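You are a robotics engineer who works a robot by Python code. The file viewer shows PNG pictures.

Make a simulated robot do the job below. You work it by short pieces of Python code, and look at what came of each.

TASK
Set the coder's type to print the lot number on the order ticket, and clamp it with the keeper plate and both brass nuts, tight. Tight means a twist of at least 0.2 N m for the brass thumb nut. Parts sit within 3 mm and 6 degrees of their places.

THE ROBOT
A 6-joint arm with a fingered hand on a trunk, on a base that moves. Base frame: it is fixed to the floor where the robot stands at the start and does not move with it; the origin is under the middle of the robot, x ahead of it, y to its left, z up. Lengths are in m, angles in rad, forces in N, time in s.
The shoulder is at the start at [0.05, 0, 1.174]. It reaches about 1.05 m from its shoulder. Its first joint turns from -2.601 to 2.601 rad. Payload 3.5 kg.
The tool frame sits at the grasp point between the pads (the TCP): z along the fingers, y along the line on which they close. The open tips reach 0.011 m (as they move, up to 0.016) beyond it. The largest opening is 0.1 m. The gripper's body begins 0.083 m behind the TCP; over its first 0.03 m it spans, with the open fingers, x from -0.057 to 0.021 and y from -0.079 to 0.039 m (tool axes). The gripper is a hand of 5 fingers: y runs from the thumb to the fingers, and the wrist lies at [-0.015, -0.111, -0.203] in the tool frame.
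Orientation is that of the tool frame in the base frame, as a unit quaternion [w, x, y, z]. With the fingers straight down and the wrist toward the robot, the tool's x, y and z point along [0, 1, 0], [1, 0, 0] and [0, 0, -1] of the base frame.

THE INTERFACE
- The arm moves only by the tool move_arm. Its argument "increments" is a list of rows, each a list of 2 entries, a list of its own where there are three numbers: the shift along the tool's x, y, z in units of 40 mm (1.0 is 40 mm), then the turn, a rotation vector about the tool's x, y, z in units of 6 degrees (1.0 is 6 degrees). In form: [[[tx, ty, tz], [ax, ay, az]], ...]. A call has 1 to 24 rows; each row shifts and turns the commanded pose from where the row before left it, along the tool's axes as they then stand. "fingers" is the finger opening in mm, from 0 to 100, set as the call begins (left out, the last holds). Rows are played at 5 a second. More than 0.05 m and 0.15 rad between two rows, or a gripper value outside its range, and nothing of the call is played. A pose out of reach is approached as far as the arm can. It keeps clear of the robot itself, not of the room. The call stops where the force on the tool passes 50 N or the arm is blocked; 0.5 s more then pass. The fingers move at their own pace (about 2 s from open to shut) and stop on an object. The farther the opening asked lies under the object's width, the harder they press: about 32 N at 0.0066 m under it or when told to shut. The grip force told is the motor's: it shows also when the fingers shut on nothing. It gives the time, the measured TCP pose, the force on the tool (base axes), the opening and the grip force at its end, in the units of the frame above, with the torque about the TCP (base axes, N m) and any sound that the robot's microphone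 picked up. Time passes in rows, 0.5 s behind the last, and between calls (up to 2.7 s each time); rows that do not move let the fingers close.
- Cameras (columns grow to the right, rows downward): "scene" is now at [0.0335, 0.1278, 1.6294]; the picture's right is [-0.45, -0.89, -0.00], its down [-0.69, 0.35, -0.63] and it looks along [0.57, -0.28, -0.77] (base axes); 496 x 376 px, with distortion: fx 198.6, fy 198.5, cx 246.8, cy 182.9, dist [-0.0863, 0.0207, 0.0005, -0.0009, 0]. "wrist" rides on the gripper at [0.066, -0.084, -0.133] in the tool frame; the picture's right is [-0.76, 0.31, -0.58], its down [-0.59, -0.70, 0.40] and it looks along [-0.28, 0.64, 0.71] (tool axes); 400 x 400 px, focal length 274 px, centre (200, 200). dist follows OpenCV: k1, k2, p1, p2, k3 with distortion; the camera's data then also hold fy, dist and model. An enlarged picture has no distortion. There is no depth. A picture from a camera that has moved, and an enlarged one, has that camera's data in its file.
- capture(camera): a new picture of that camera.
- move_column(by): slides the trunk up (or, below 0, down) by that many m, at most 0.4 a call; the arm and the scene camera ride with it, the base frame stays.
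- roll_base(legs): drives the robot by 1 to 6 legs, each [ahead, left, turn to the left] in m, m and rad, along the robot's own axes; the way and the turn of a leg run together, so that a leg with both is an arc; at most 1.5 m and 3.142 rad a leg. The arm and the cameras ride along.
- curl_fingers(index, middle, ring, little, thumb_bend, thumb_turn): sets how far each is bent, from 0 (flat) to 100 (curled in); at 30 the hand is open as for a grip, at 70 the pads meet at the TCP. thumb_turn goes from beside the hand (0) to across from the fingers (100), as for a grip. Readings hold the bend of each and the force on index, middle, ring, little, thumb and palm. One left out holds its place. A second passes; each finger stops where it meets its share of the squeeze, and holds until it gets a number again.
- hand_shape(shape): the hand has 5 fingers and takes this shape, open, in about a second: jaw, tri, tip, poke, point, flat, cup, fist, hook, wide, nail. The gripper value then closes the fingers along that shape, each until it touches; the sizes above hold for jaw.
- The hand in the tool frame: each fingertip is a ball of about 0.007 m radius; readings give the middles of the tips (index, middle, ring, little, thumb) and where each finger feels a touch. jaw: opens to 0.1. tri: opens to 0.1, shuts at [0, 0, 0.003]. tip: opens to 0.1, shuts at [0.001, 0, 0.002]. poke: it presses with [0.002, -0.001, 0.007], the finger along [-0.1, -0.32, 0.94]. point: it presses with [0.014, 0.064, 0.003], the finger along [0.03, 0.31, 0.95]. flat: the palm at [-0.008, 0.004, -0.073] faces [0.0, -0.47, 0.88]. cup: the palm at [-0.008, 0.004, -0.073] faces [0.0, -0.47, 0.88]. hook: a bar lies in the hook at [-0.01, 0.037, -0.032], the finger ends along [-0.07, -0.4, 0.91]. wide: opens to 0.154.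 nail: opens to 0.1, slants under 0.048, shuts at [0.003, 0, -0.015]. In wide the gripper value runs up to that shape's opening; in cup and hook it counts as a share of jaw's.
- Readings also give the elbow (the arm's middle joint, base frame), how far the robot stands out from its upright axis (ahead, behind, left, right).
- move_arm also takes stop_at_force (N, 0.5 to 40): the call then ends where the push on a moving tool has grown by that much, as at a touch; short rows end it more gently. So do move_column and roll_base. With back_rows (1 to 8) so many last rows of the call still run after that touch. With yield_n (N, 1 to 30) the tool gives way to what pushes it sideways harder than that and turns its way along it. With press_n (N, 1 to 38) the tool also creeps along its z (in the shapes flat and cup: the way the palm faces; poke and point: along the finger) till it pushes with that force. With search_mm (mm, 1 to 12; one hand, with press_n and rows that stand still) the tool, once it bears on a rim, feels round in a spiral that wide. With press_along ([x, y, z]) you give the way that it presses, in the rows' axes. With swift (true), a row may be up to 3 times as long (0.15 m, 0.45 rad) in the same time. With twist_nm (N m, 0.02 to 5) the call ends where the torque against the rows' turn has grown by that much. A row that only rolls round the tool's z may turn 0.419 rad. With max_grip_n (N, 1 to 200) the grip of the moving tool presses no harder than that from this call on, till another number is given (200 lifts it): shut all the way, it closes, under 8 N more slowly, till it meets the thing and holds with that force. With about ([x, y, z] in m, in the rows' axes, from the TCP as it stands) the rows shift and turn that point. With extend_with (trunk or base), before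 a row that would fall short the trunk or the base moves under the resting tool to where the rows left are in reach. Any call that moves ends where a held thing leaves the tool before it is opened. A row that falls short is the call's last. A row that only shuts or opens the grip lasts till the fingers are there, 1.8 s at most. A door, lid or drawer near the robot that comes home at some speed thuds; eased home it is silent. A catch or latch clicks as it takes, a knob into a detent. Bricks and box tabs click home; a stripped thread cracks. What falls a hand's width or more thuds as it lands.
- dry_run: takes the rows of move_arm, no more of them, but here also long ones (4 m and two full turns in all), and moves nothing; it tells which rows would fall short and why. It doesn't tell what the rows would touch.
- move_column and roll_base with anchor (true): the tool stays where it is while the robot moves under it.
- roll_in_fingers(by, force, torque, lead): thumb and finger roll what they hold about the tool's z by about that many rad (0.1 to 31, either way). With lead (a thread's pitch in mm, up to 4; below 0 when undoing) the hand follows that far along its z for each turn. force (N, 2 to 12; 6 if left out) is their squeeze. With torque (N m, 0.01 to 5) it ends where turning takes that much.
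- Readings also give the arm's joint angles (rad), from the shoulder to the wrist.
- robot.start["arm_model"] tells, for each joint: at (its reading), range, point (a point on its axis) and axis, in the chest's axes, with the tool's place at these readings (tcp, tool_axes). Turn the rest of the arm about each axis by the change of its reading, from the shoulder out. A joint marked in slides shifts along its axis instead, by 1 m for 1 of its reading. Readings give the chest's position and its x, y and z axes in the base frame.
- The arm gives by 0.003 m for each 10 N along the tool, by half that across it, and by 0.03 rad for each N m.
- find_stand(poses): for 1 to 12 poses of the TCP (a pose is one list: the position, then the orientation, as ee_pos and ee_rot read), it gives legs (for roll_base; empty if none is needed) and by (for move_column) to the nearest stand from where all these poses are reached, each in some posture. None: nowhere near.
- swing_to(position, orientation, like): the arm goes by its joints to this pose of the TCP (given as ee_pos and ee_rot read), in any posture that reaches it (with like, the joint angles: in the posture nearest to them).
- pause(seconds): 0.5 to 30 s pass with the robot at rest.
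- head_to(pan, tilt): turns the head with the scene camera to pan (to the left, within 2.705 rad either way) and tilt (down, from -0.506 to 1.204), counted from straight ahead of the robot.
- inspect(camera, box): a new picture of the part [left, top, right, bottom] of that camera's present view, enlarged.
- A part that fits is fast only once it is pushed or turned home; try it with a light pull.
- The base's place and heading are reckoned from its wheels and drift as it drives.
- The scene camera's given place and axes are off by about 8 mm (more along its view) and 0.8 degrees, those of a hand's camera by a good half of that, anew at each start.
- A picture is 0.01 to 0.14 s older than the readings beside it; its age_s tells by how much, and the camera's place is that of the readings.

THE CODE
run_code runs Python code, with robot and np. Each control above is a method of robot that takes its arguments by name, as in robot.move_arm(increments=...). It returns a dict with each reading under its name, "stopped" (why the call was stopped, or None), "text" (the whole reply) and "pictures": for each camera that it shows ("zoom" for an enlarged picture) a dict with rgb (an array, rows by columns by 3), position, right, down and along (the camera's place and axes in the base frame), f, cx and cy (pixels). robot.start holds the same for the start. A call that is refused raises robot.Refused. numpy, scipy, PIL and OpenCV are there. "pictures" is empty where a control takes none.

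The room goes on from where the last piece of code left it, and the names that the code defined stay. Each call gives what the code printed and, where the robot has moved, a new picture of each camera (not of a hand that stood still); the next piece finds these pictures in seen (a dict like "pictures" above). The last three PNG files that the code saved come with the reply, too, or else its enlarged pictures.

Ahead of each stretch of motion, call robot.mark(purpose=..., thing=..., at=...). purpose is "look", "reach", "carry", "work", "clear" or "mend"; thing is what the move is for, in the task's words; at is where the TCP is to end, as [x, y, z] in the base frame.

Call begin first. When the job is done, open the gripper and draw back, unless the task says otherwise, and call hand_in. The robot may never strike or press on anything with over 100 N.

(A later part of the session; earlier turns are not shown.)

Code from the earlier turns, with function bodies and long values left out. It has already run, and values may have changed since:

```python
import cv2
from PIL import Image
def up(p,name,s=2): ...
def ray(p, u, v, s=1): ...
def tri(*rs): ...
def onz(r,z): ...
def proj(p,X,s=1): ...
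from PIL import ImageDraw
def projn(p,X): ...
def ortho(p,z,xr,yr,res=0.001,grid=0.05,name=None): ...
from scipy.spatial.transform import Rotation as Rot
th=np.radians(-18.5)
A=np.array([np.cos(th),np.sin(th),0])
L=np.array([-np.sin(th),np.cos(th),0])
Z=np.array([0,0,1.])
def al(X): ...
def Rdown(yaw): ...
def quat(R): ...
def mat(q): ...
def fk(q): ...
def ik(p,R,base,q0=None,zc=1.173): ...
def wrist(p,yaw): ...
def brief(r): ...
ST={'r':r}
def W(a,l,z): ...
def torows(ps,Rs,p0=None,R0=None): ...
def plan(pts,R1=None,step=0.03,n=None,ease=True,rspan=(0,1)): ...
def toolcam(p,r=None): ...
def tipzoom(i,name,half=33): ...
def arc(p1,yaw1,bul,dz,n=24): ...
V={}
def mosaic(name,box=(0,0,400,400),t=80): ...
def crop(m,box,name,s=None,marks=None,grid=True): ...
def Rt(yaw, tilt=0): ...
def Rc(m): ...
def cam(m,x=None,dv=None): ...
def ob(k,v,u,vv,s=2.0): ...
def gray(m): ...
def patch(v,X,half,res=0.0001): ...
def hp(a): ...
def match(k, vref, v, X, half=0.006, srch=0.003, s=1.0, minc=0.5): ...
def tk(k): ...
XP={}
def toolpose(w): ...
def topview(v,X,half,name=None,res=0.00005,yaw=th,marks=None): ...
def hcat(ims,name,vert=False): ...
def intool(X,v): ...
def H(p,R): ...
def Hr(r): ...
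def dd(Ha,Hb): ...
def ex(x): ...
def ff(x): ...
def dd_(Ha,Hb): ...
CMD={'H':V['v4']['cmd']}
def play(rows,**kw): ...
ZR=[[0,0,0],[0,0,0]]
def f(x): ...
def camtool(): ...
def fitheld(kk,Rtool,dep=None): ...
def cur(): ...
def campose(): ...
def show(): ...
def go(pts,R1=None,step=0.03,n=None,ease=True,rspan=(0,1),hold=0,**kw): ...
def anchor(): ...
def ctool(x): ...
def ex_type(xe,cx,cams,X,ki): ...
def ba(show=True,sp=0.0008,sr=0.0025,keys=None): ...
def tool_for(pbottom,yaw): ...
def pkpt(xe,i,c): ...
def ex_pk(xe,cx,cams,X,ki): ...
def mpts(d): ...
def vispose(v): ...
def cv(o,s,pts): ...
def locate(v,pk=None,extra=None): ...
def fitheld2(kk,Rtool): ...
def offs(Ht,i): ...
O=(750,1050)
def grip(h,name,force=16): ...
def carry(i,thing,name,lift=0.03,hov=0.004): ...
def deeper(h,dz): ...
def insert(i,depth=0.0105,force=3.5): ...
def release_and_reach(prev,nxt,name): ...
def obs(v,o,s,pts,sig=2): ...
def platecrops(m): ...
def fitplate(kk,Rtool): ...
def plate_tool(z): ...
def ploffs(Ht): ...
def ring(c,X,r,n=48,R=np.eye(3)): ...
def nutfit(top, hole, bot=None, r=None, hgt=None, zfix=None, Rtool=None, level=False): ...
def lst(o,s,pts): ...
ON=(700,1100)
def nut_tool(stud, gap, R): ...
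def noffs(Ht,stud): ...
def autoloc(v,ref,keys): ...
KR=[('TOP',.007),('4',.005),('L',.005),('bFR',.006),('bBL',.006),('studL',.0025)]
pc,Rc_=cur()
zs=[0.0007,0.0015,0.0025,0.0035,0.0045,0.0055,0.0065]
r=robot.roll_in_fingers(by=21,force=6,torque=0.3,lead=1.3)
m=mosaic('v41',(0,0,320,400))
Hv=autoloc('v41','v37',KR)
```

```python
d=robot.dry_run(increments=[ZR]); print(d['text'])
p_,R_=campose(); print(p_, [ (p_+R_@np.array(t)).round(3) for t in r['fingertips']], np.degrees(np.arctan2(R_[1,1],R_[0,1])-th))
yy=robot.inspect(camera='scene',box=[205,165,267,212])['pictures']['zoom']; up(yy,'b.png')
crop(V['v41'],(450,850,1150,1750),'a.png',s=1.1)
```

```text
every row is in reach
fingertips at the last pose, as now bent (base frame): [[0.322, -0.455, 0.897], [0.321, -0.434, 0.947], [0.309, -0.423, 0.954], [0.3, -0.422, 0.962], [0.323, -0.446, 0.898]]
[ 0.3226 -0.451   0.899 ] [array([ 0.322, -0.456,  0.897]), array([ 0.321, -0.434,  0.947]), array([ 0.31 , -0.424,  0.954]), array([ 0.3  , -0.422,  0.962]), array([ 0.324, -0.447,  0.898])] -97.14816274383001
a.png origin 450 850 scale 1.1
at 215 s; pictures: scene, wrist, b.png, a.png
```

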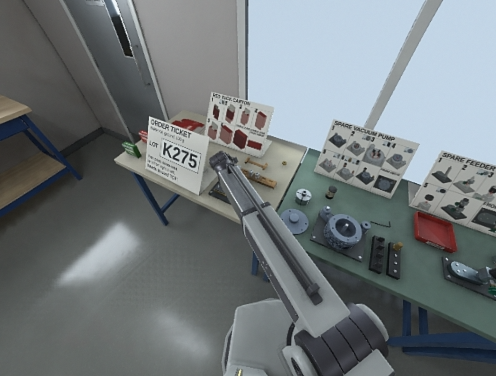

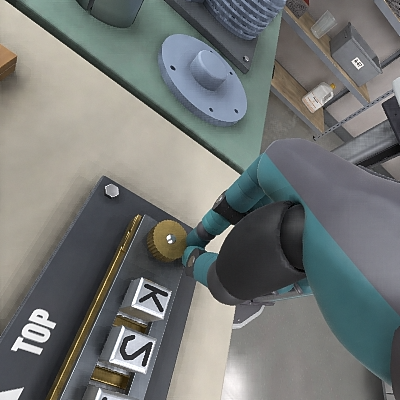

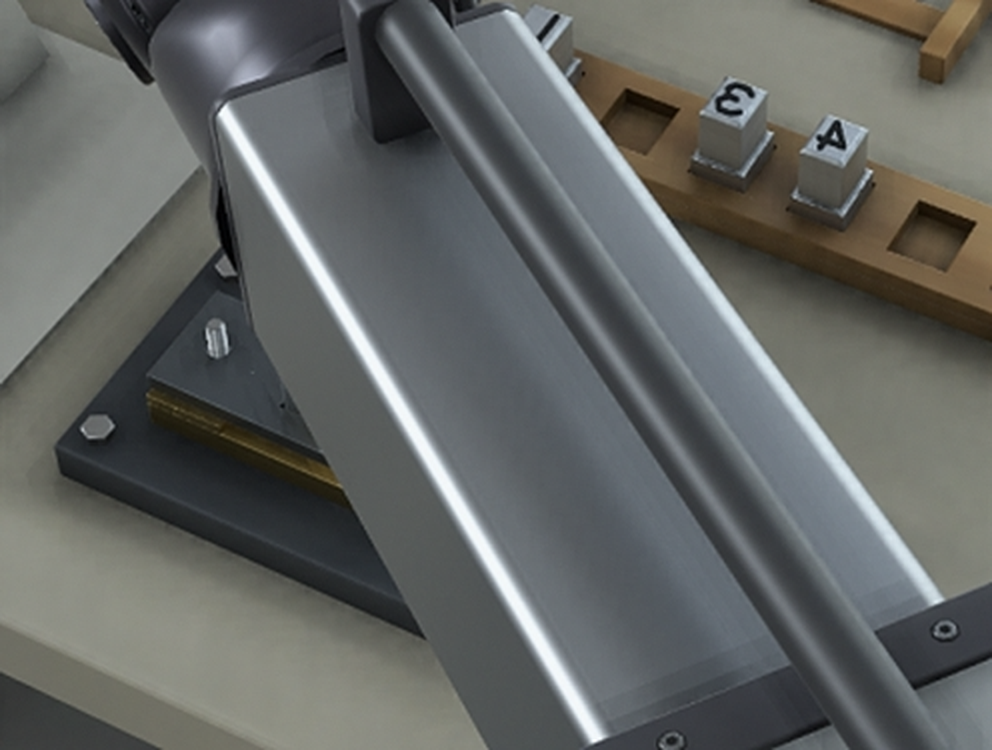

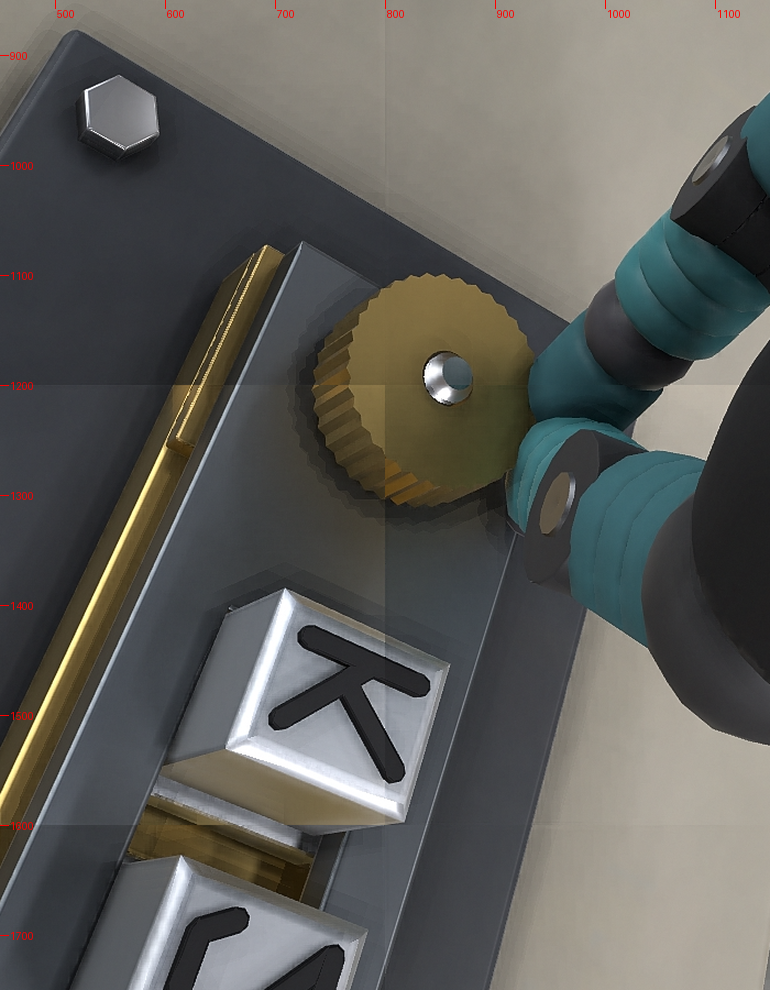

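```python
anchor(); pc,Rc_=cur(); SR=XP['studR']; SL=XP['studL']
Rn=Rdown(th+np.radians(20)); ph=np.r_[SR[:2],0.9185]
robot.mark(purpose='mend',thing='brass nut',at=np.r_[SR[:2],0.899].tolist())
ps=[pc+Z*0.005-A*0.0015,pc+Z*0.013-A*0.0015,pc+Z*0.021]; Rs=[Rc_]*3
y0=np.arctan2(Rc_[1,1],Rc_[0,1]); y1=th+np.radians(20); n=13
w=np.ones(n);w[0]=0.6;w[-1]=0.4;w[-2]=0.8;uu=np.cumsum(w)/w.sum()
n=17; w=np.ones(n);w[0]=0.6;w[-1]=0.4;w[-2]=0.8;uu=np.cumsum(w)/w.sum()
ps+=[ps[2]+(ph-ps[2])*t for t in uu]; Rs+=[Rdown(y0+(y1-y0)*t) for t in uu]
rows=torows(ps,Rs); print(robot.dry_run(increments=rows)['text'].split('\n')[0])
r=play(rows[:3]); show()
r=play(rows[3:],fingers=38); show(); print(r['fingertips'],r['joint angles'])
m=mosaic('v42',(0,0,320,400)); m['cmd']=CMD['H']; crop(m,(700,1100,1100,1500),'a.png',s=2.5)
Hv=autoloc('v42','v37',KR); print(al(Hv[:3,3]),al(SR))
```

```text
would fall short: row 3 (row 3: joint 5 at its end (1 is at the shoulder); short by 0.009 m and 0.017 rad; another posture of the arm reaches the last pose; with extend_with the robot looks for a place from which the rows are in reach)
t 215.8 stop stopped in row 3: the held thing left the tool; the commanded pose is now the measured one pos [0.3214, -0.4511, 0.9089] rot [-0.01, 0.976, -0.219, 0.007] F [-0.4, -0.2, -0.4] T [-0.02, 0.01, 0.01] open 0.0001 grip 6.6
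  cmd [ 0.4484 -0.3255  0.9195] read [ 0.4479 -0.3258  0.9089] cam [ 0.4494 -0.3237  0.9086] cam-cmd rot [ 0.23 -0.15  0.26] fing [0.1, 0.0, 0.0, 0.1, 0.0, 0.0]
t 220.5 stop None pos [0.3393, -0.4538, 0.9082] rot [-0.001, 0.696, 0.718, 0.004] F [0.4, 0.6, -0.4] T [0.01, -0.02, -0.01] open 0.0304 grip 0.0
  cmd [ 0.4666 -0.3249  0.9185] read [ 0.4658 -0.3227  0.9082] cam [ 0.4669 -0.323   0.9082] cam-cmd rot [ 0.54 -0.07  0.05] fing [0.1, 0.0, 0.0, 0.1, 0.0, 0.0]
[[0.0001, 0.0254, 0.0044], [-0.0093, -0.0112, -0.0315], [-0.0244, -0.0173, -0.042], [-0.0327, -0.016, -0.0491], [-0.0001, -0.0272, 0.0028]] [-0.515, 1.442, 0.0, 0.021, -0.368, -0.883, 0.644]
a.png origin 700 1100 scale 2.5
locate v42 n 6 dv [-0.28  0.36  0.06 -0.72  0.36  1.33] rms 0.68 vis-cmd [ -0.06   2.14 -10.21   0.49  -0.06   0.1 ]
[ 0.4666 -0.3228  0.9083] [ 0.4666 -0.3249  0.901 ]
at 233 s; pictures: scene, wrist, a.png
```

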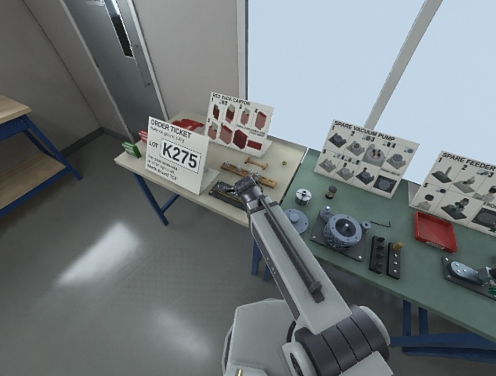

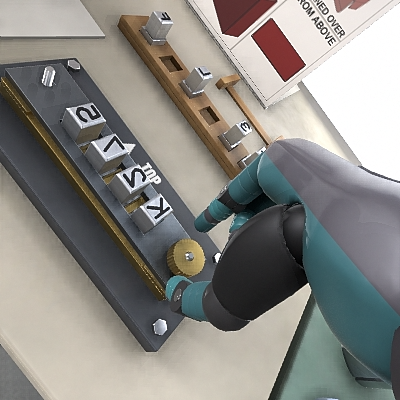

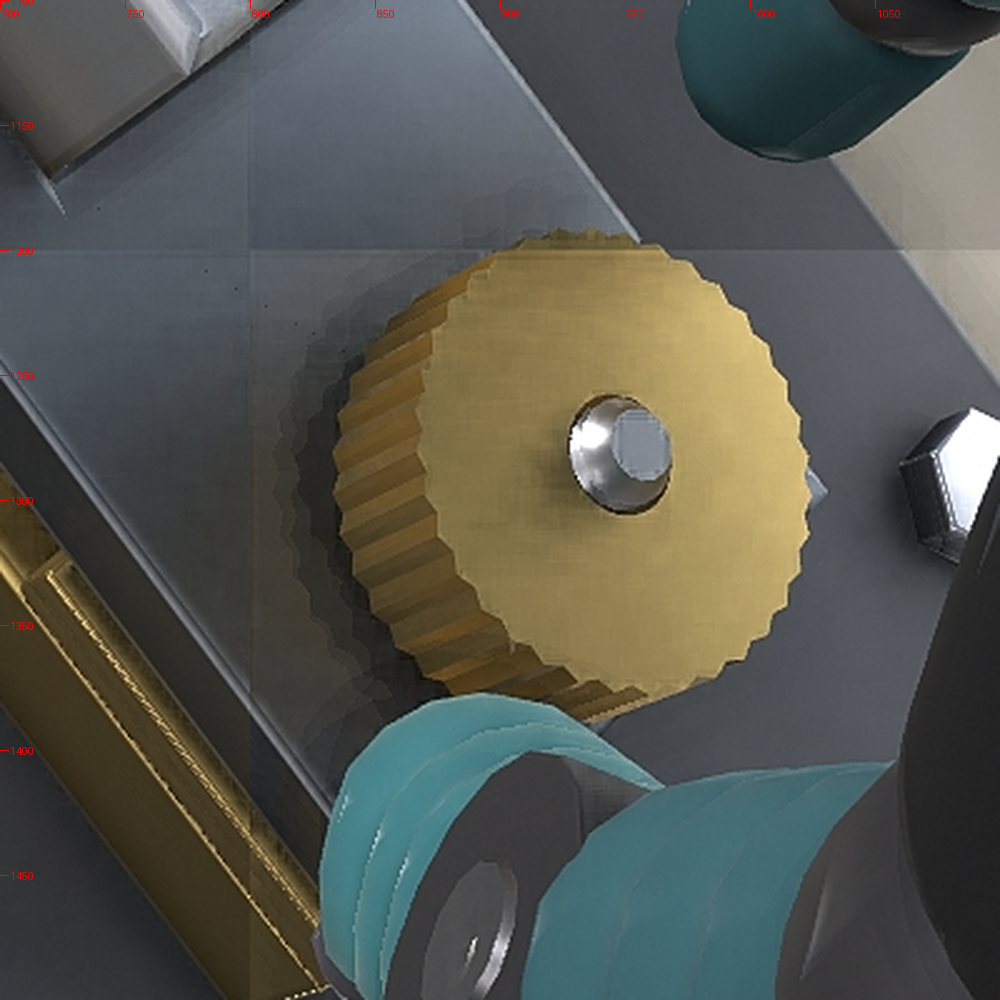

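```python
CMD['H']=Hv; pg=np.r_[SR[:2],0.8992]-Rn@np.array([0.0003,-0.0005,0])
robot.mark(purpose='work',thing='brass nut',at=pg.tolist())
r=go([pg+Z*0.005,pg],Rn,n=4,stop_at_force=3); print(r['fingertips'],r.get('touch'))
if not r['stopped']:
    r=play([ZR]*4,fingers=0,max_grip_n=22); show(); print(r['fingertips'],r.get('touch'),r.get('mean force'))
m=mosaic('v43',(80,160,240,320)); m['cmd']=CMD['H']; crop(m,(750,1050,1150,1450),'a.png',s=2.5)
```

```text
t 235.0 stop None pos [0.3386, -0.4563, 0.8981] rot [0.0, 0.697, 0.717, -0.002] F [0.6, -0.6, -0.2] T [-0.04, 0.02, 0.01] open 0.0304 grip 0.1
  cmd [ 0.4672 -0.325   0.8992] read [ 0.4659 -0.3253  0.8981] cam [ 0.4665 -0.3248  0.899 ] cam-cmd rot [-0.11  0.06  0.09] fing [0.0, 0.0, 0.0, 0.0, 0.0, 0.1]
[[0.0001, 0.0254, 0.0044], [-0.0093, -0.0112, -0.0315], [-0.0244, -0.0173, -0.042], [-0.0327, -0.016, -0.0491], [-0.0001, -0.0272, 0.0028]] None
t 237.7 stop None pos [0.3393, -0.4568, 0.8983] rot [0.0, 0.697, 0.717, -0.002] F [0.9, -0.2, 0.0] T [0.0, -0.04, 0.0] open 0.0217 grip 15.3
  cmd [ 0.4672 -0.325   0.8992] read [ 0.4667 -0.3255  0.8983] cam [ 0.4668 -0.3244  0.8989] cam-cmd rot [-0.11  0.06  0.13] fing [12.7, 0.1, 0.2, 0.1, 11.5, 0.0]
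[[-0.0007, 0.0165, 0.0027], [-0.0076, -0.0147, -0.0417], [-0.0231, -0.0185, -0.0497], [-0.0322, -0.0164, -0.057], [-0.0007, -0.0183, 0.0016]] [[-0.0002, 0.0123, 0.0031], None, None, None, [0.0009, -0.0128, 0.0027]] [0.98, -0.27, 0.03]
a.png origin 750 1050 scale 2.5
at 238 s; pictures: scene, wrist, a.png
```

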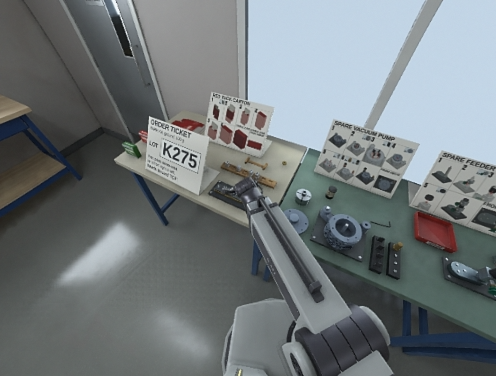

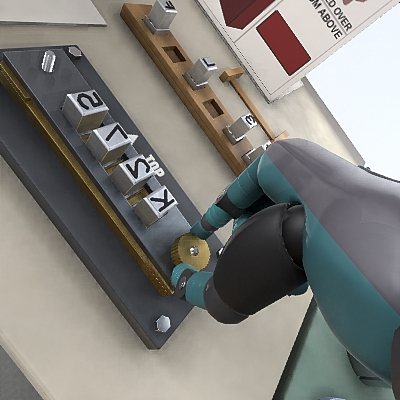

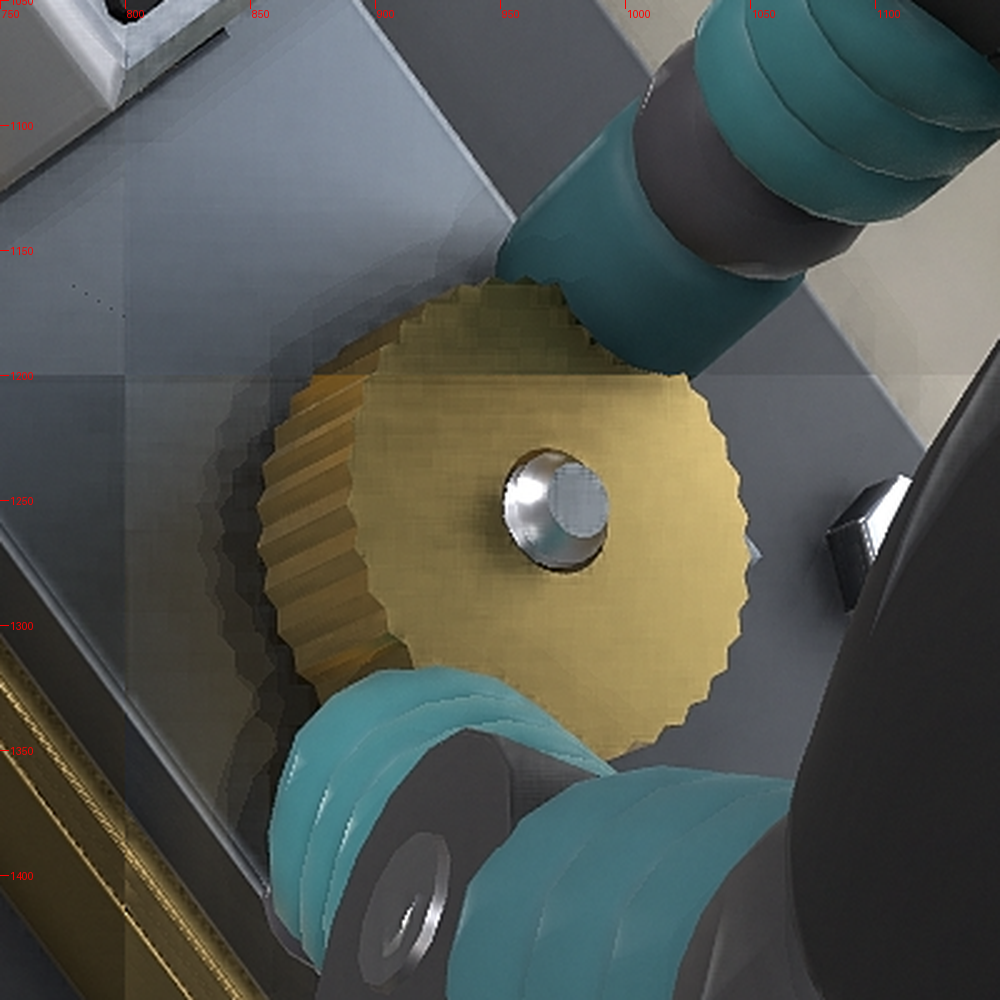

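```python
def twist(ang,n,nm,**kw):
    y0=campose()[1]
    rows=[[[0,0,0],[0,0,np.degrees(ang/n)/6]]]*n
    r=play(rows,twist_nm=nm,**kw); p_,R_=campose()
    print('  turned',np.degrees(Rot.from_matrix(y0.T@R_).as_rotvec()[2]).round(1),'yaw',np.degrees(np.arctan2(R_[1,1],R_[0,1])-th).round(1),al(p_),r['finger forces'],r['fingertips'][0],r['fingertips'][4],r.get('touch')); return r
r=twist(0.4,8,0.3)
m=mosaic('v44',(80,160,240,320)); m['cmd']=CMD['H']; crop(m,(750,1050,1150,1450),'a.png',s=2.5)
```

```text
t 240.1 stop None pos [0.3396, -0.4593, 0.8976] rot [0.003, 0.825, 0.566, 0.0] F [0.5, -4.3, 0.4] T [-0.03, 0.02, 0.2] open 0.015 grip 21.8
  turned 22.8 yaw -2.7 [ 0.4672 -0.3273  0.8991] [21.5, 0.0, 0.0, 0.0, 23.1, 0.0] [0.0016, 0.0163, 0.0029] [-0.0028, -0.0161, 0.0022] [[0.0004, 0.0125, 0.0032], None, None, None, [-0.0011, -0.0127, 0.0015]]
a.png origin 750 1050 scale 2.5
at 240 s; pictures: scene, wrist, a.png
```

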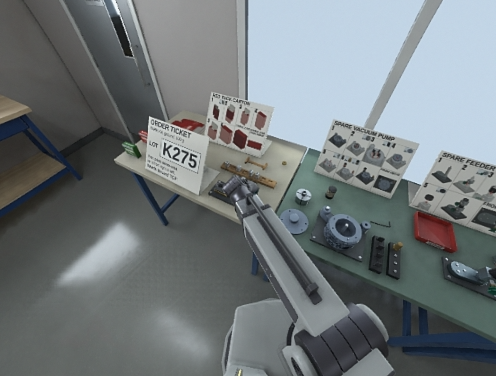

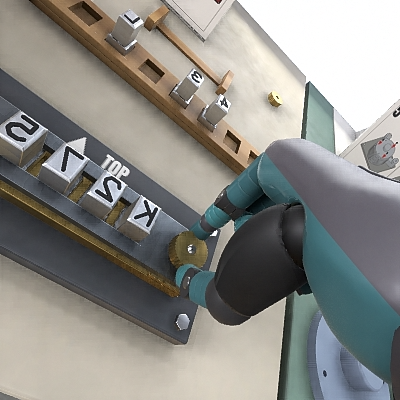

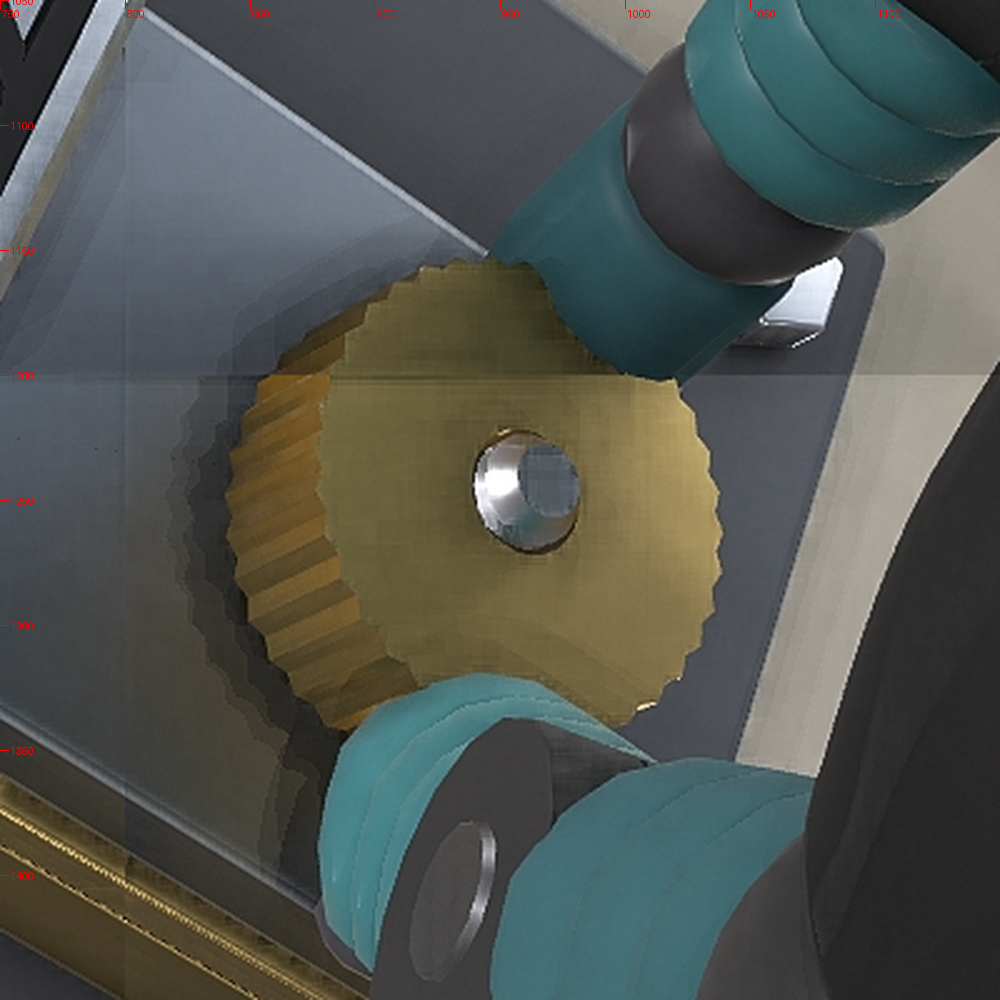

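```python
def twist(ang,n,nm,shift=(0,0,0),**kw):
    y0=campose()[1]
    rows=[[(np.array(shift)/0.04/min(n,2)*(i<2)).tolist(),[0,0,np.degrees(ang/n)/6]] for i in range(n)]
    r=play(rows,twist_nm=nm,**kw); p_,R_=campose()
    print('  turned',np.degrees(Rot.from_matrix(y0.T@R_).as_rotvec()[2]).round(1),'yaw',np.degrees(np.arctan2(R_[1,1],R_[0,1])-th).round(1),al(p_),r['finger forces'],r['fingertips'][0],r['fingertips'][4],r.get('touch')); return r
r=twist(0.24,6,0.11,shift=(0.0015,0,0))
m=mosaic('v45',(80,160,240,320)); m['cmd']=CMD['H']; crop(m,(750,1050,1150,1450),'a.png',s=2.5)
```

```text
t 241.8 stop None pos [0.3398, -0.4563, 0.8986] rot [0.001, 0.886, 0.463, -0.001] F [0.0, -3.4, 0.6] T [-0.03, -0.05, 0.22] open 0.0151 grip 21.9
  turned 13.5 yaw -16.2 [ 0.468  -0.3246  0.8986] [22.6, 0.1, 0.0, 0.0, 21.1, 0.0] [0.0016, 0.0163, 0.0029] [0.001, -0.0178, 0.0023] [[0.0016, 0.0126, 0.0033], None, None, None, [0.0023, -0.0132, 0.0027]]
a.png origin 750 1050 scale 2.5
at 242 s; pictures: scene, wrist, a.png
```

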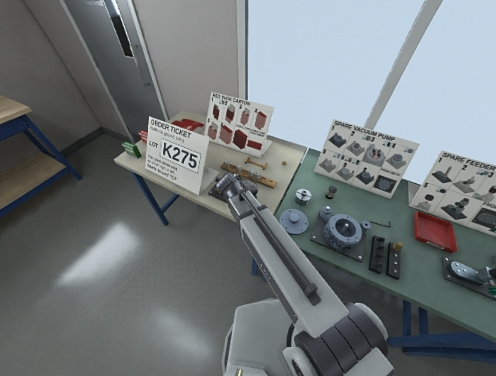

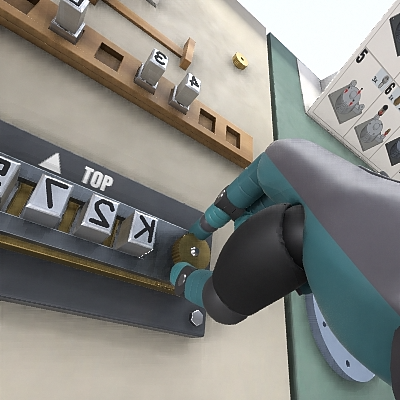

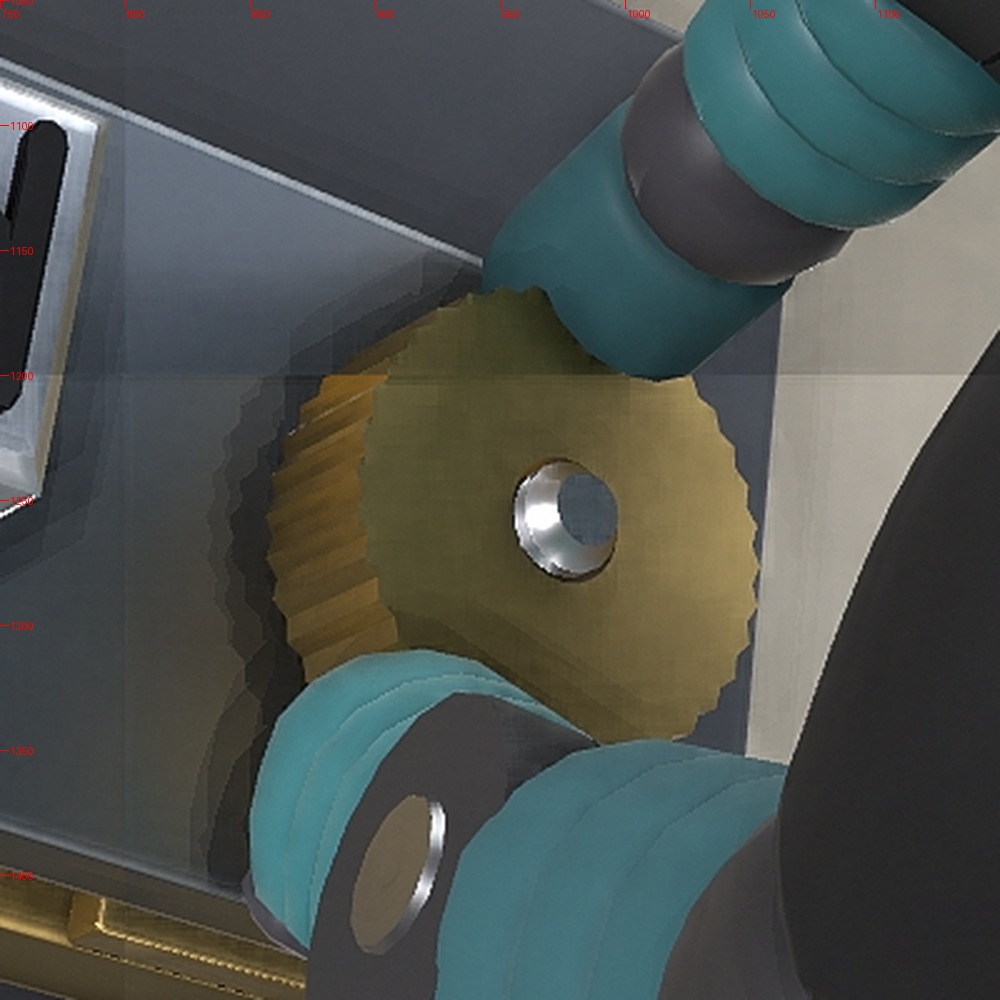

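```python
def polar(v,hole,z=0.8992,r0=0.011,r1=0.0142):
    c=cam(V[v]); X=onz(ray(c,*hole),z); t=np.radians(np.arange(0,360,0.25)); rr=np.arange(r1,r0,-0.00004)
    G=X+rr[:,None,None]*(np.cos(t)[None,:,None]*A+np.sin(t)[None,:,None]*L)
    uv=projn(c,G).astype(np.float32); im=Image.fromarray(cv2.remap(V[v]['rgb'],uv[...,0]-0.5,uv[...,1]-0.5,cv2.INTER_CUBIC))
    d=ImageDraw.Draw(im); d.text((2,2),v,fill=(255,0,0))
    for x in range(0,1440,40): d.line([(x,0),(x,8)],fill=(255,0,0))
    return im
HO={'v41':lst(O,2.5,[(268,359)])[0],'v42':lst(ON,2.5,[(620,454)])[0],'v43':lst(O,2.5,[(555,510)])[0],'v44':lst(O,2.5,[(526,491)])[0],'v45':lst(O,2.5,[(566,520)])[0]}
hcat([polar(v,h_).crop((720,0,1440,80)).resize((1080,120),Image.LANCZOS) for v,h_ in HO.items()]+[polar(v,h_).crop((0,0,720,80)).resize((1080,120),Image.LANCZOS) for v,h_ in HO.items()],'a.png',vert=True)
```

```text
at 242 s; pictures: a.png
```

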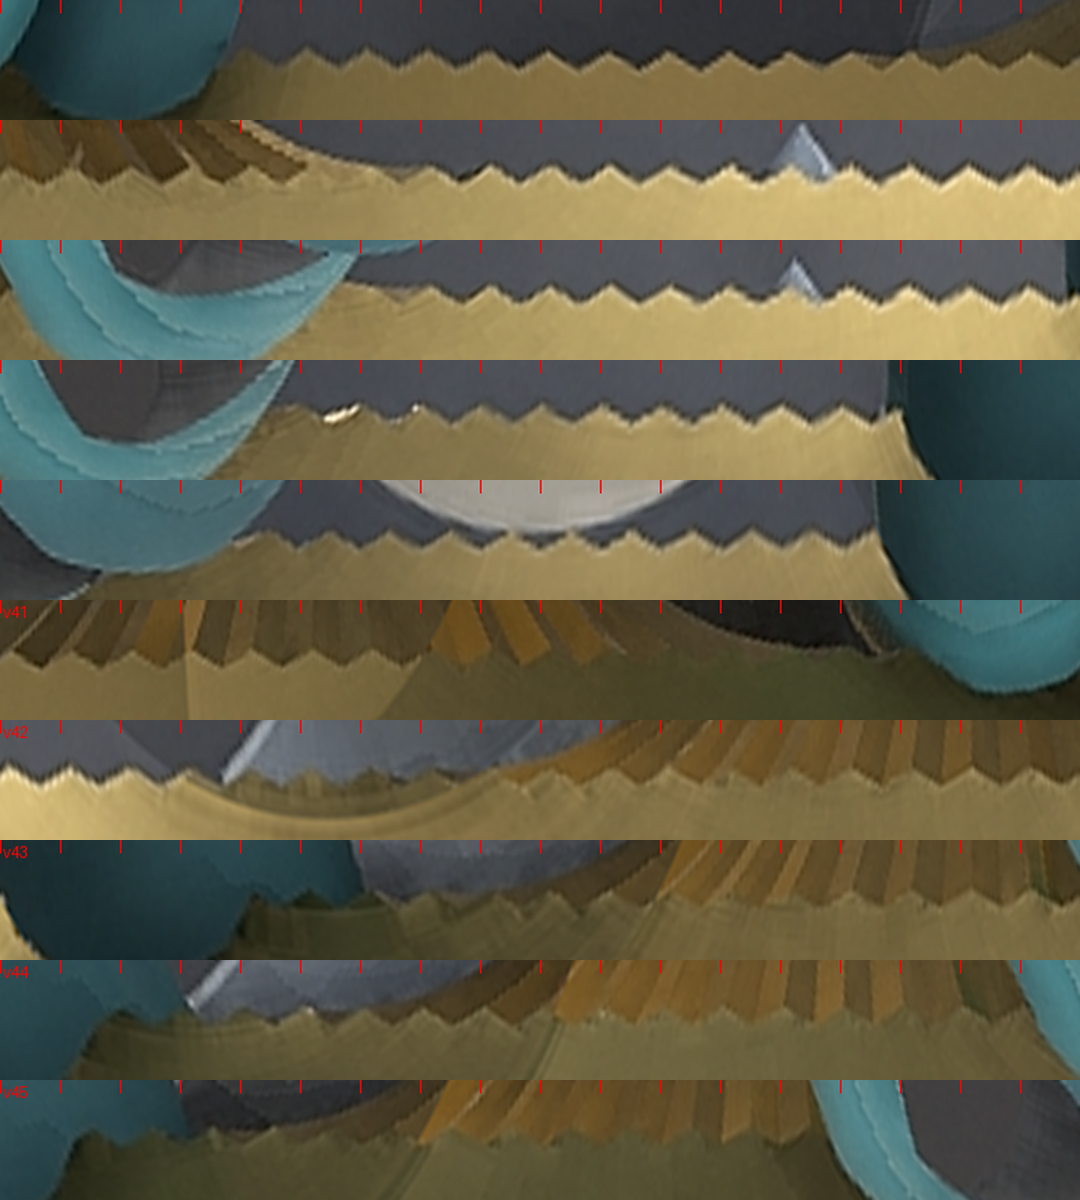

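```python
r=twist(0.45,9,0.10,shift=(0,0,0))
m=mosaic('v46',(80,160,240,320)); m['cmd']=CMD['H']; crop(m,(750,1050,1150,1450),'a.png',s=2.5)
```

```text
t 244.3 stop stopped in row 9: the held thing left the tool; the commanded pose is now the measured one pos [0.347, -0.4595, 0.8966] rot [0.003, 0.967, 0.255, 0.004] F [10.1, -6.1, -3.0] T [0.01, -0.03, 0.05] open 0.0017 grip 21.7
  turned 25.9 yaw -42.1 [ 0.4746 -0.3253  0.8981] [25.0, 0.1, 0.1, 0.0, 0.0, 0.1] [0.002, 0.0079, 0.0017] [0.0107, 0.0072, -0.0043] [[0.0025, 0.0069, -0.0008], None, None, None, None]
a.png origin 750 1050 scale 2.5
at 244 s; pictures: scene, wrist, a.png
```

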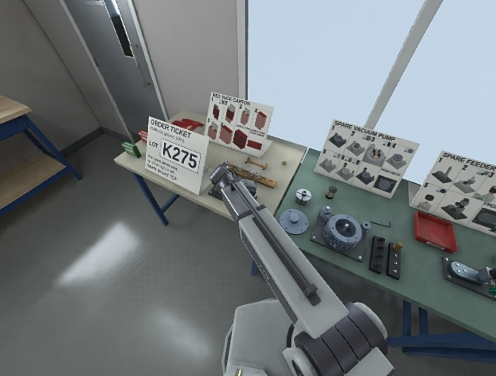

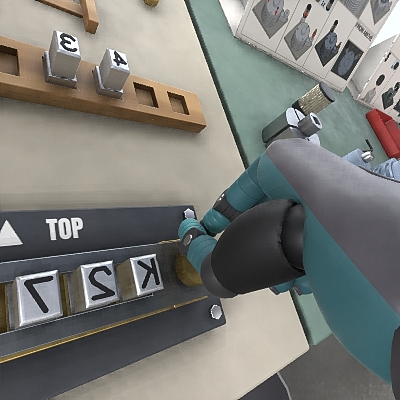

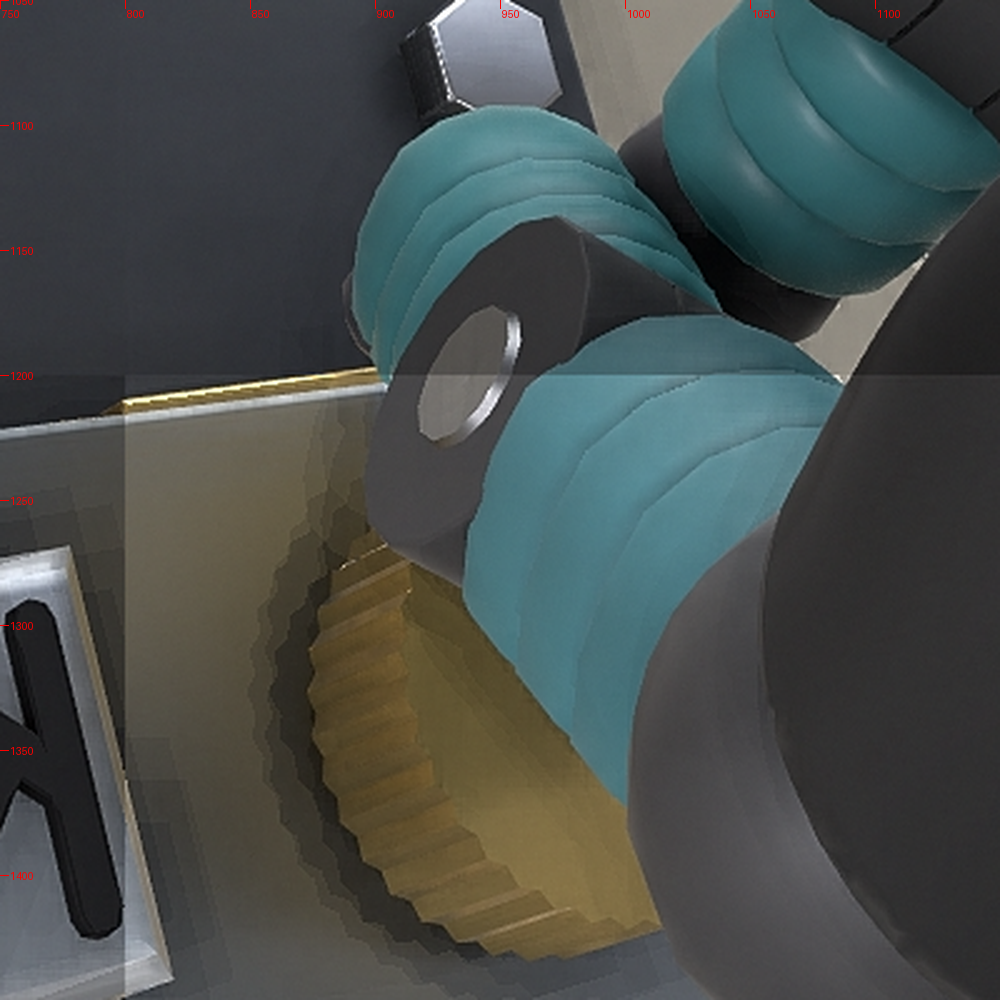

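```python
anchor(); pc,Rc_=cur()
robot.mark(purpose='mend',thing='brass nut',at=np.r_[SR[:2],0.8985].tolist())
r=play(torows([pc+Z*0.005,pc+Z*0.011,pc+Z*0.014],[Rc_]*3),fingers=38); show(); print(r['fingertips'])
if not r['stopped']:
    Rn=Rdown(th+np.radians(18)); r=go([np.r_[SR[:2],0.9115]],Rn,n=9); print(r['fingertips'])
    m=mosaic('v47',(0,0,320,400)); m['cmd']=CMD['H']; crop(m,(700,1100,1100,1500),'a.png',s=2.5)
    Hv=autoloc('v47','v37',KR); print(al(Hv[:3,3]),al(SR))
```

```text
t 245.4 stop None pos [0.3457, -0.457, 0.9121] rot [0.002, 0.967, 0.256, 0.004] F [-0.6, 0.1, 0.3] T [-0.01, -0.04, -0.01] open 0.035 grip 0.0
  cmd [ 0.4747 -0.3255  0.9114] read [ 0.4728 -0.3237  0.9121] cam [ 0.4726 -0.3249  0.9142] cam-cmd rot [-0.09  0.06  0.04] fing [0.0, 0.0, 0.0, 0.0, 0.0, 0.0]
[[0.0005, 0.0267, 0.0047], [-0.0091, -0.0128, -0.0327], [-0.0242, -0.0173, -0.0416], [-0.0332, -0.0158, -0.0491], [0.0007, -0.0289, 0.0026]]
t 247.5 stop None pos [0.3374, -0.4542, 0.9117] rot [0.0, 0.711, 0.704, -0.001] F [0.2, 0.9, -0.8] T [-0.01, -0.04, -0.01] open 0.0351 grip 0.1
  cmd [ 0.4666 -0.3249  0.9115] read [ 0.4641 -0.3237  0.9117] cam [ 0.4644 -0.3243  0.9139] cam-cmd rot [-0.07 -0.04 -0.28] fing [0.1, 0.0, 0.0, 0.0, 0.0, 0.1]
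[[0.0005, 0.0267, 0.0047], [-0.0088, -0.0129, -0.0313], [-0.0243, -0.0177, -0.0405], [-0.0332, -0.0158, -0.0491], [0.0003, -0.0269, 0.0022]]
a.png origin 700 1100 scale 2.5
locate v47 n 6 dv [-0.06  0.29 -0.   -1.04  1.54  1.57] rms 0.74 vis-cmd [-2.42  0.79  2.35 -0.16  0.02 -0.19]
[ 0.4642 -0.3241  0.9138] [ 0.4666 -0.3249  0.901 ]
at 247 s; pictures: scene, wrist, a.png
```

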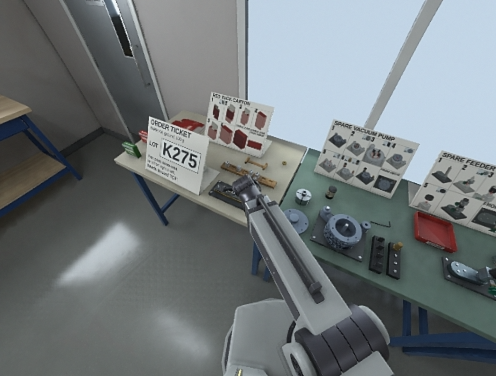

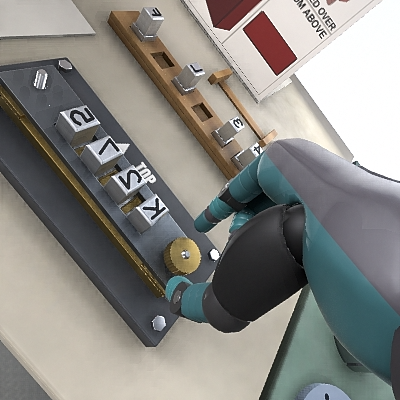

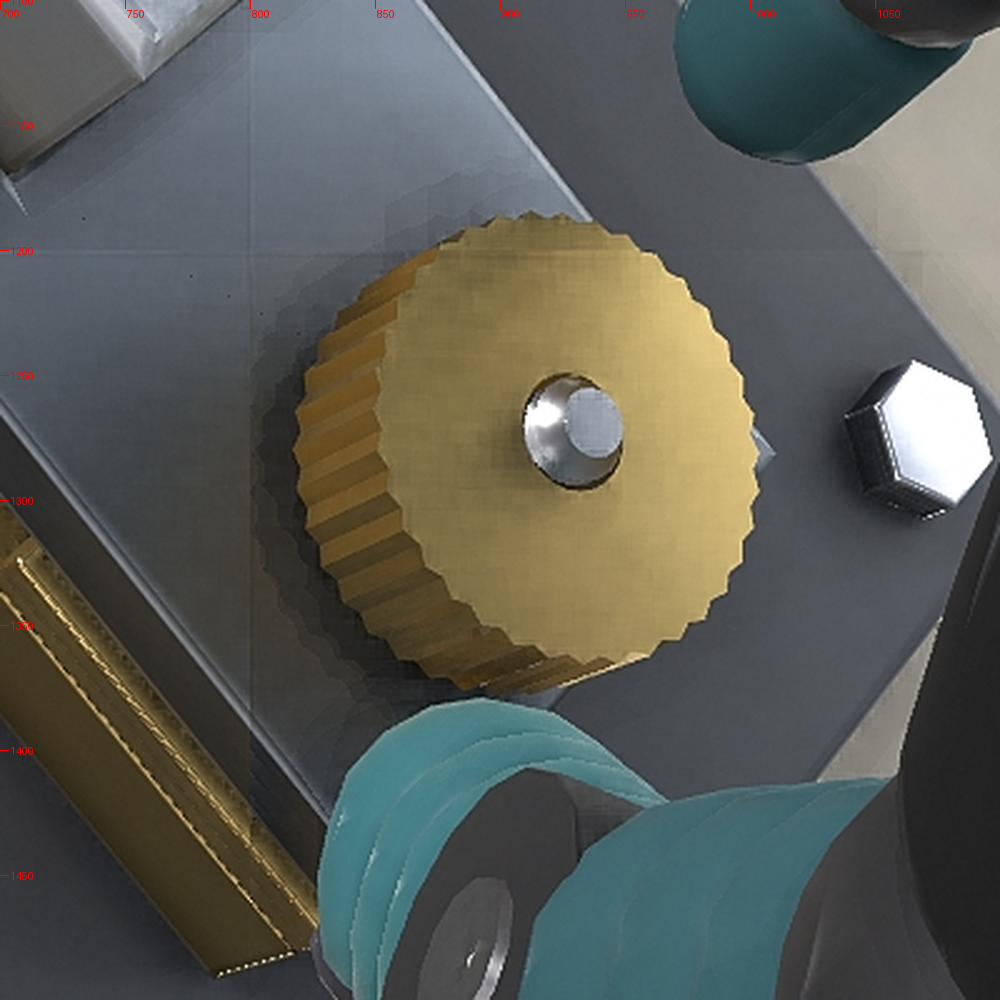

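```python
def phase(v,hole,a0=None):
    # angle of the teeth, mod 10 deg, from the side of the rim that stands against the dark base
    c=cam(V[v]); X=onz(ray(c,*hole),0.8992); R_=vispose(v)[:3,:3]; d=-R_[:,0]*0.95+R_[:,1]*0.3; am=np.degrees(np.arctan2(d@L,d@A))
    t=np.radians(np.arange(am-30,am+30,0.25)); rr=np.arange(0.0120,0.0136,0.00004)
    G=X+rr[:,None,None]*(np.cos(t)[None,:,None]*A+np.sin(t)[None,:,None]*L); uv=projn(c,G).astype(np.float32)
    im=cv2.remap(V[v]['rgb'],uv[...,0]-0.5,uv[...,1]-0.5,cv2.INTER_LINEAR).astype(float); g=(im[...,0]-im[...,2]).sum(0); g=g-np.polyval(np.polyfit(t,g,2),t)
    return round(float(np.degrees(np.angle((g*np.exp(36j*t)).sum()))/36%10),1)
HO['v47']=lst(ON,2.5,[(573,431)])[0]; print({v:phase(v,h_) for v,h_ in HO.items()})
CMD['H']=Hv; pg=np.r_[SR[:2],0.8981]-Rn@np.array([0.0005,-0.0005,0])
robot.mark(purpose='work',thing='brass nut',at=pg.tolist())
r=go([pg+Z*0.007,pg],Rn,n=5,stop_at_force=3); print(r['fingertips'],r.get('touch'))
if not r['stopped']:
    r=play([ZR]*5,fingers=0,max_grip_n=20); show(); print(r['fingertips'],r.get('touch'),r.get('mean force'))
m=mosaic('v48',(80,160,240,320)); m['cmd']=CMD['H']; crop(m,(750,1050,1150,1450),'a.png',s=2.5)
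```

```text
{'v41': 9.4, 'v42': 1.5, 'v43': 1.5, 'v44': 0.2, 'v45': 5.1, 'v47': 4.6}
t 248.7 stop None pos [0.3397, -0.4563, 0.8963] rot [-0.003, 0.708, 0.706, 0.001] F [0.5, -0.3, -0.6] T [0.0, 0.01, -0.02] open 0.0351 grip 0.0
  cmd [ 0.4672 -0.3252  0.8981] read [ 0.4669 -0.3249  0.8963] cam [ 0.4682 -0.3252  0.8981] cam-cmd rot [0.32 0.17 0.18] fing [0.0, 0.0, 0.0, 0.0, 0.0, 0.1]
[[0.0005, 0.0267, 0.0047], [-0.0088, -0.0129, -0.0313], [-0.0243, -0.0177, -0.0405], [-0.0332, -0.0158, -0.0491], [0.0003, -0.0269, 0.0022]] None
t 250.8 stop None pos [0.3396, -0.4581, 0.8961] rot [-0.002, 0.712, 0.702, 0.001] F [-1.7, -4.3, -0.1] T [-0.03, 0.04, -0.34] open 0.0247 grip 20.0
  cmd [ 0.4672 -0.3252  0.8981] read [ 0.4674 -0.3267  0.8961] cam [ 0.4664 -0.3278  0.8983] cam-cmd rot [ 0.08  0.16 -0.32] fing [17.5, 0.0, 0.0, 0.1, 17.5, 0.1]
[[0.0031, 0.0186, 0.0039], [-0.008, -0.0169, -0.0474], [-0.0225, -0.02, -0.0518], [-0.0314, -0.0183, -0.0624], [0.0018, -0.0229, 0.0026]] [[0.0068, 0.0215, 0.0106], None, None, None, [-0.0031, -0.0238, 0.0115]] [-0.67, -1.83, 0.39]
a.png origin 750 1050 scale 2.5
at 251 s; pictures: scene, wrist, a.png
```

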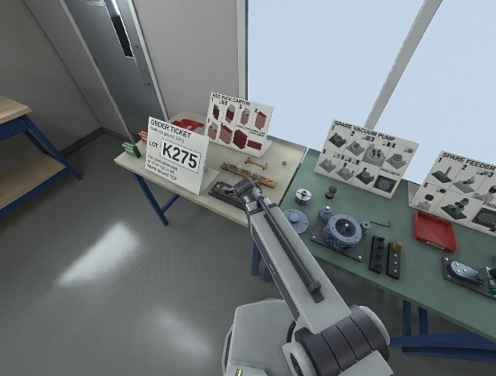

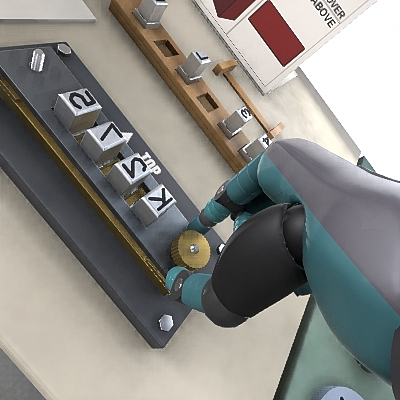

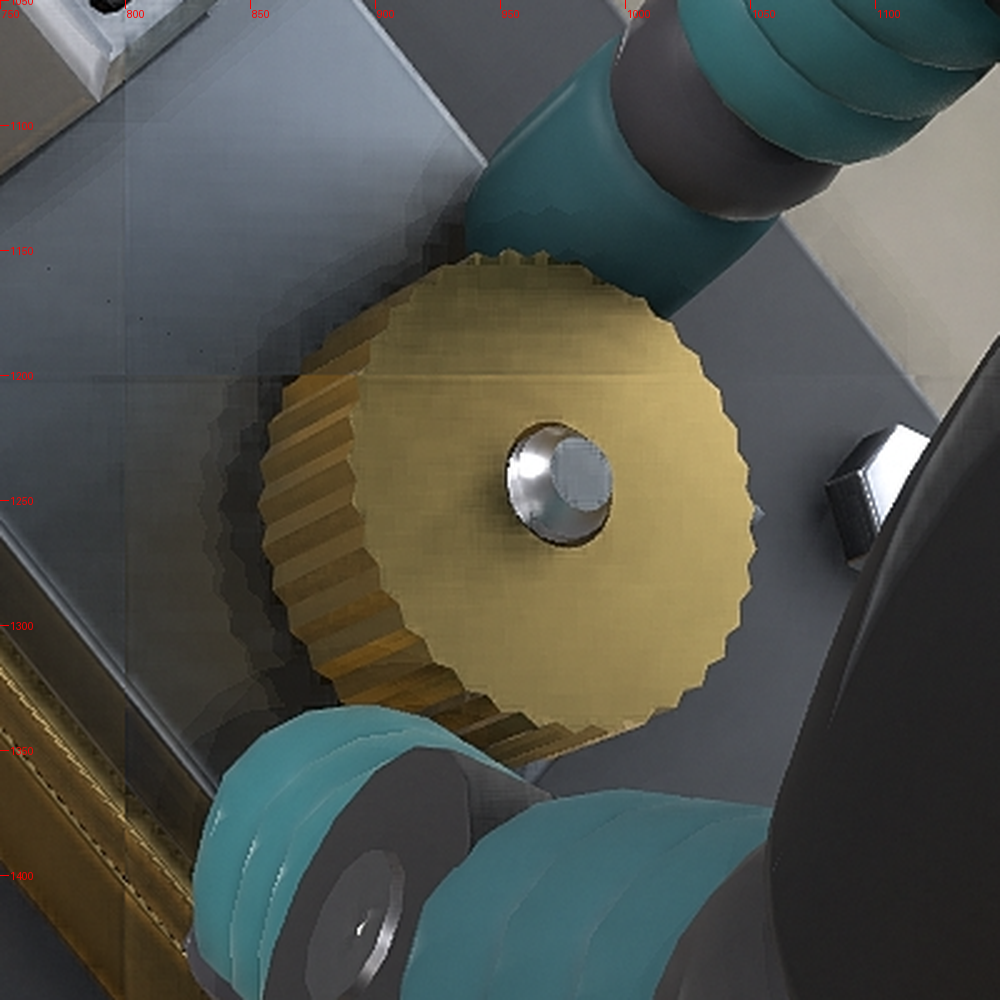

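```python
pc,Rc_=cur()
robot.mark(purpose='mend',thing='brass nut',at=(pc+Z*0.0013).tolist())
r=play(torows([pc+Z*0.0007,pc+Z*0.0013],[Rc_]*2),fingers=33); show(); print(r['fingertips'])
robot.mark(purpose='work',thing='brass nut',at=(pc+Z*0.0013).tolist())
r=play([ZR]*5,fingers=0,max_grip_n=24); show(); print(r['fingertips'],r.get('touch'),r.get('mean force'))
m=mosaic('v49',(80,160,240,320)); m['cmd']=CMD['H']; crop(m,(750,1050,1150,1450),'a.png',s=2.5)
```

```text
t 252.8 stop None pos [0.3393, -0.4564, 0.8969] rot [-0.004, 0.709, 0.705, 0.003] F [0.4, 0.0, -0.1] T [0.0, 0.02, 0.04] open 0.0341 grip 0.1
  cmd [ 0.4672 -0.3252  0.8994] read [ 0.4666 -0.3252  0.8969] cam [ 0.4681 -0.325   0.8983] cam-cmd rot [0.38 0.23 0.12] fing [0.1, 0.0, 0.0, 0.0, 0.0, 0.0]
[[0.0001, 0.0239, 0.0047], [-0.0089, -0.0123, -0.0329], [-0.024, -0.0158, -0.0412], [-0.0333, -0.0163, -0.0494], [-0.0005, -0.0249, 0.0027]]
t 255.2 stop None pos [0.3398, -0.4566, 0.8969] rot [-0.003, 0.709, 0.705, 0.003] F [2.4, -0.6, 0.1] T [0.02, -0.02, 0.04] open 0.0215 grip 24.5
  cmd [ 0.4672 -0.3252  0.8994] read [ 0.4671 -0.3252  0.8969] cam [ 0.4685 -0.3251  0.8982] cam-cmd rot [0.38 0.18 0.14] fing [24.4, 0.0, 0.0, 0.1, 22.1, 0.0]
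[[0.0014, 0.0157, 0.003], [-0.0084, -0.0153, -0.0471], [-0.0234, -0.0199, -0.0538], [-0.0323, -0.0172, -0.0618], [0.0009, -0.0179, 0.0018]] [[0.0004, 0.0118, 0.0026], None, None, None, [0.0011, -0.0136, 0.0024]] [1.5, -0.17, -0.08]
a.png origin 750 1050 scale 2.5
at 255 s; pictures: scene, wrist, a.png
```

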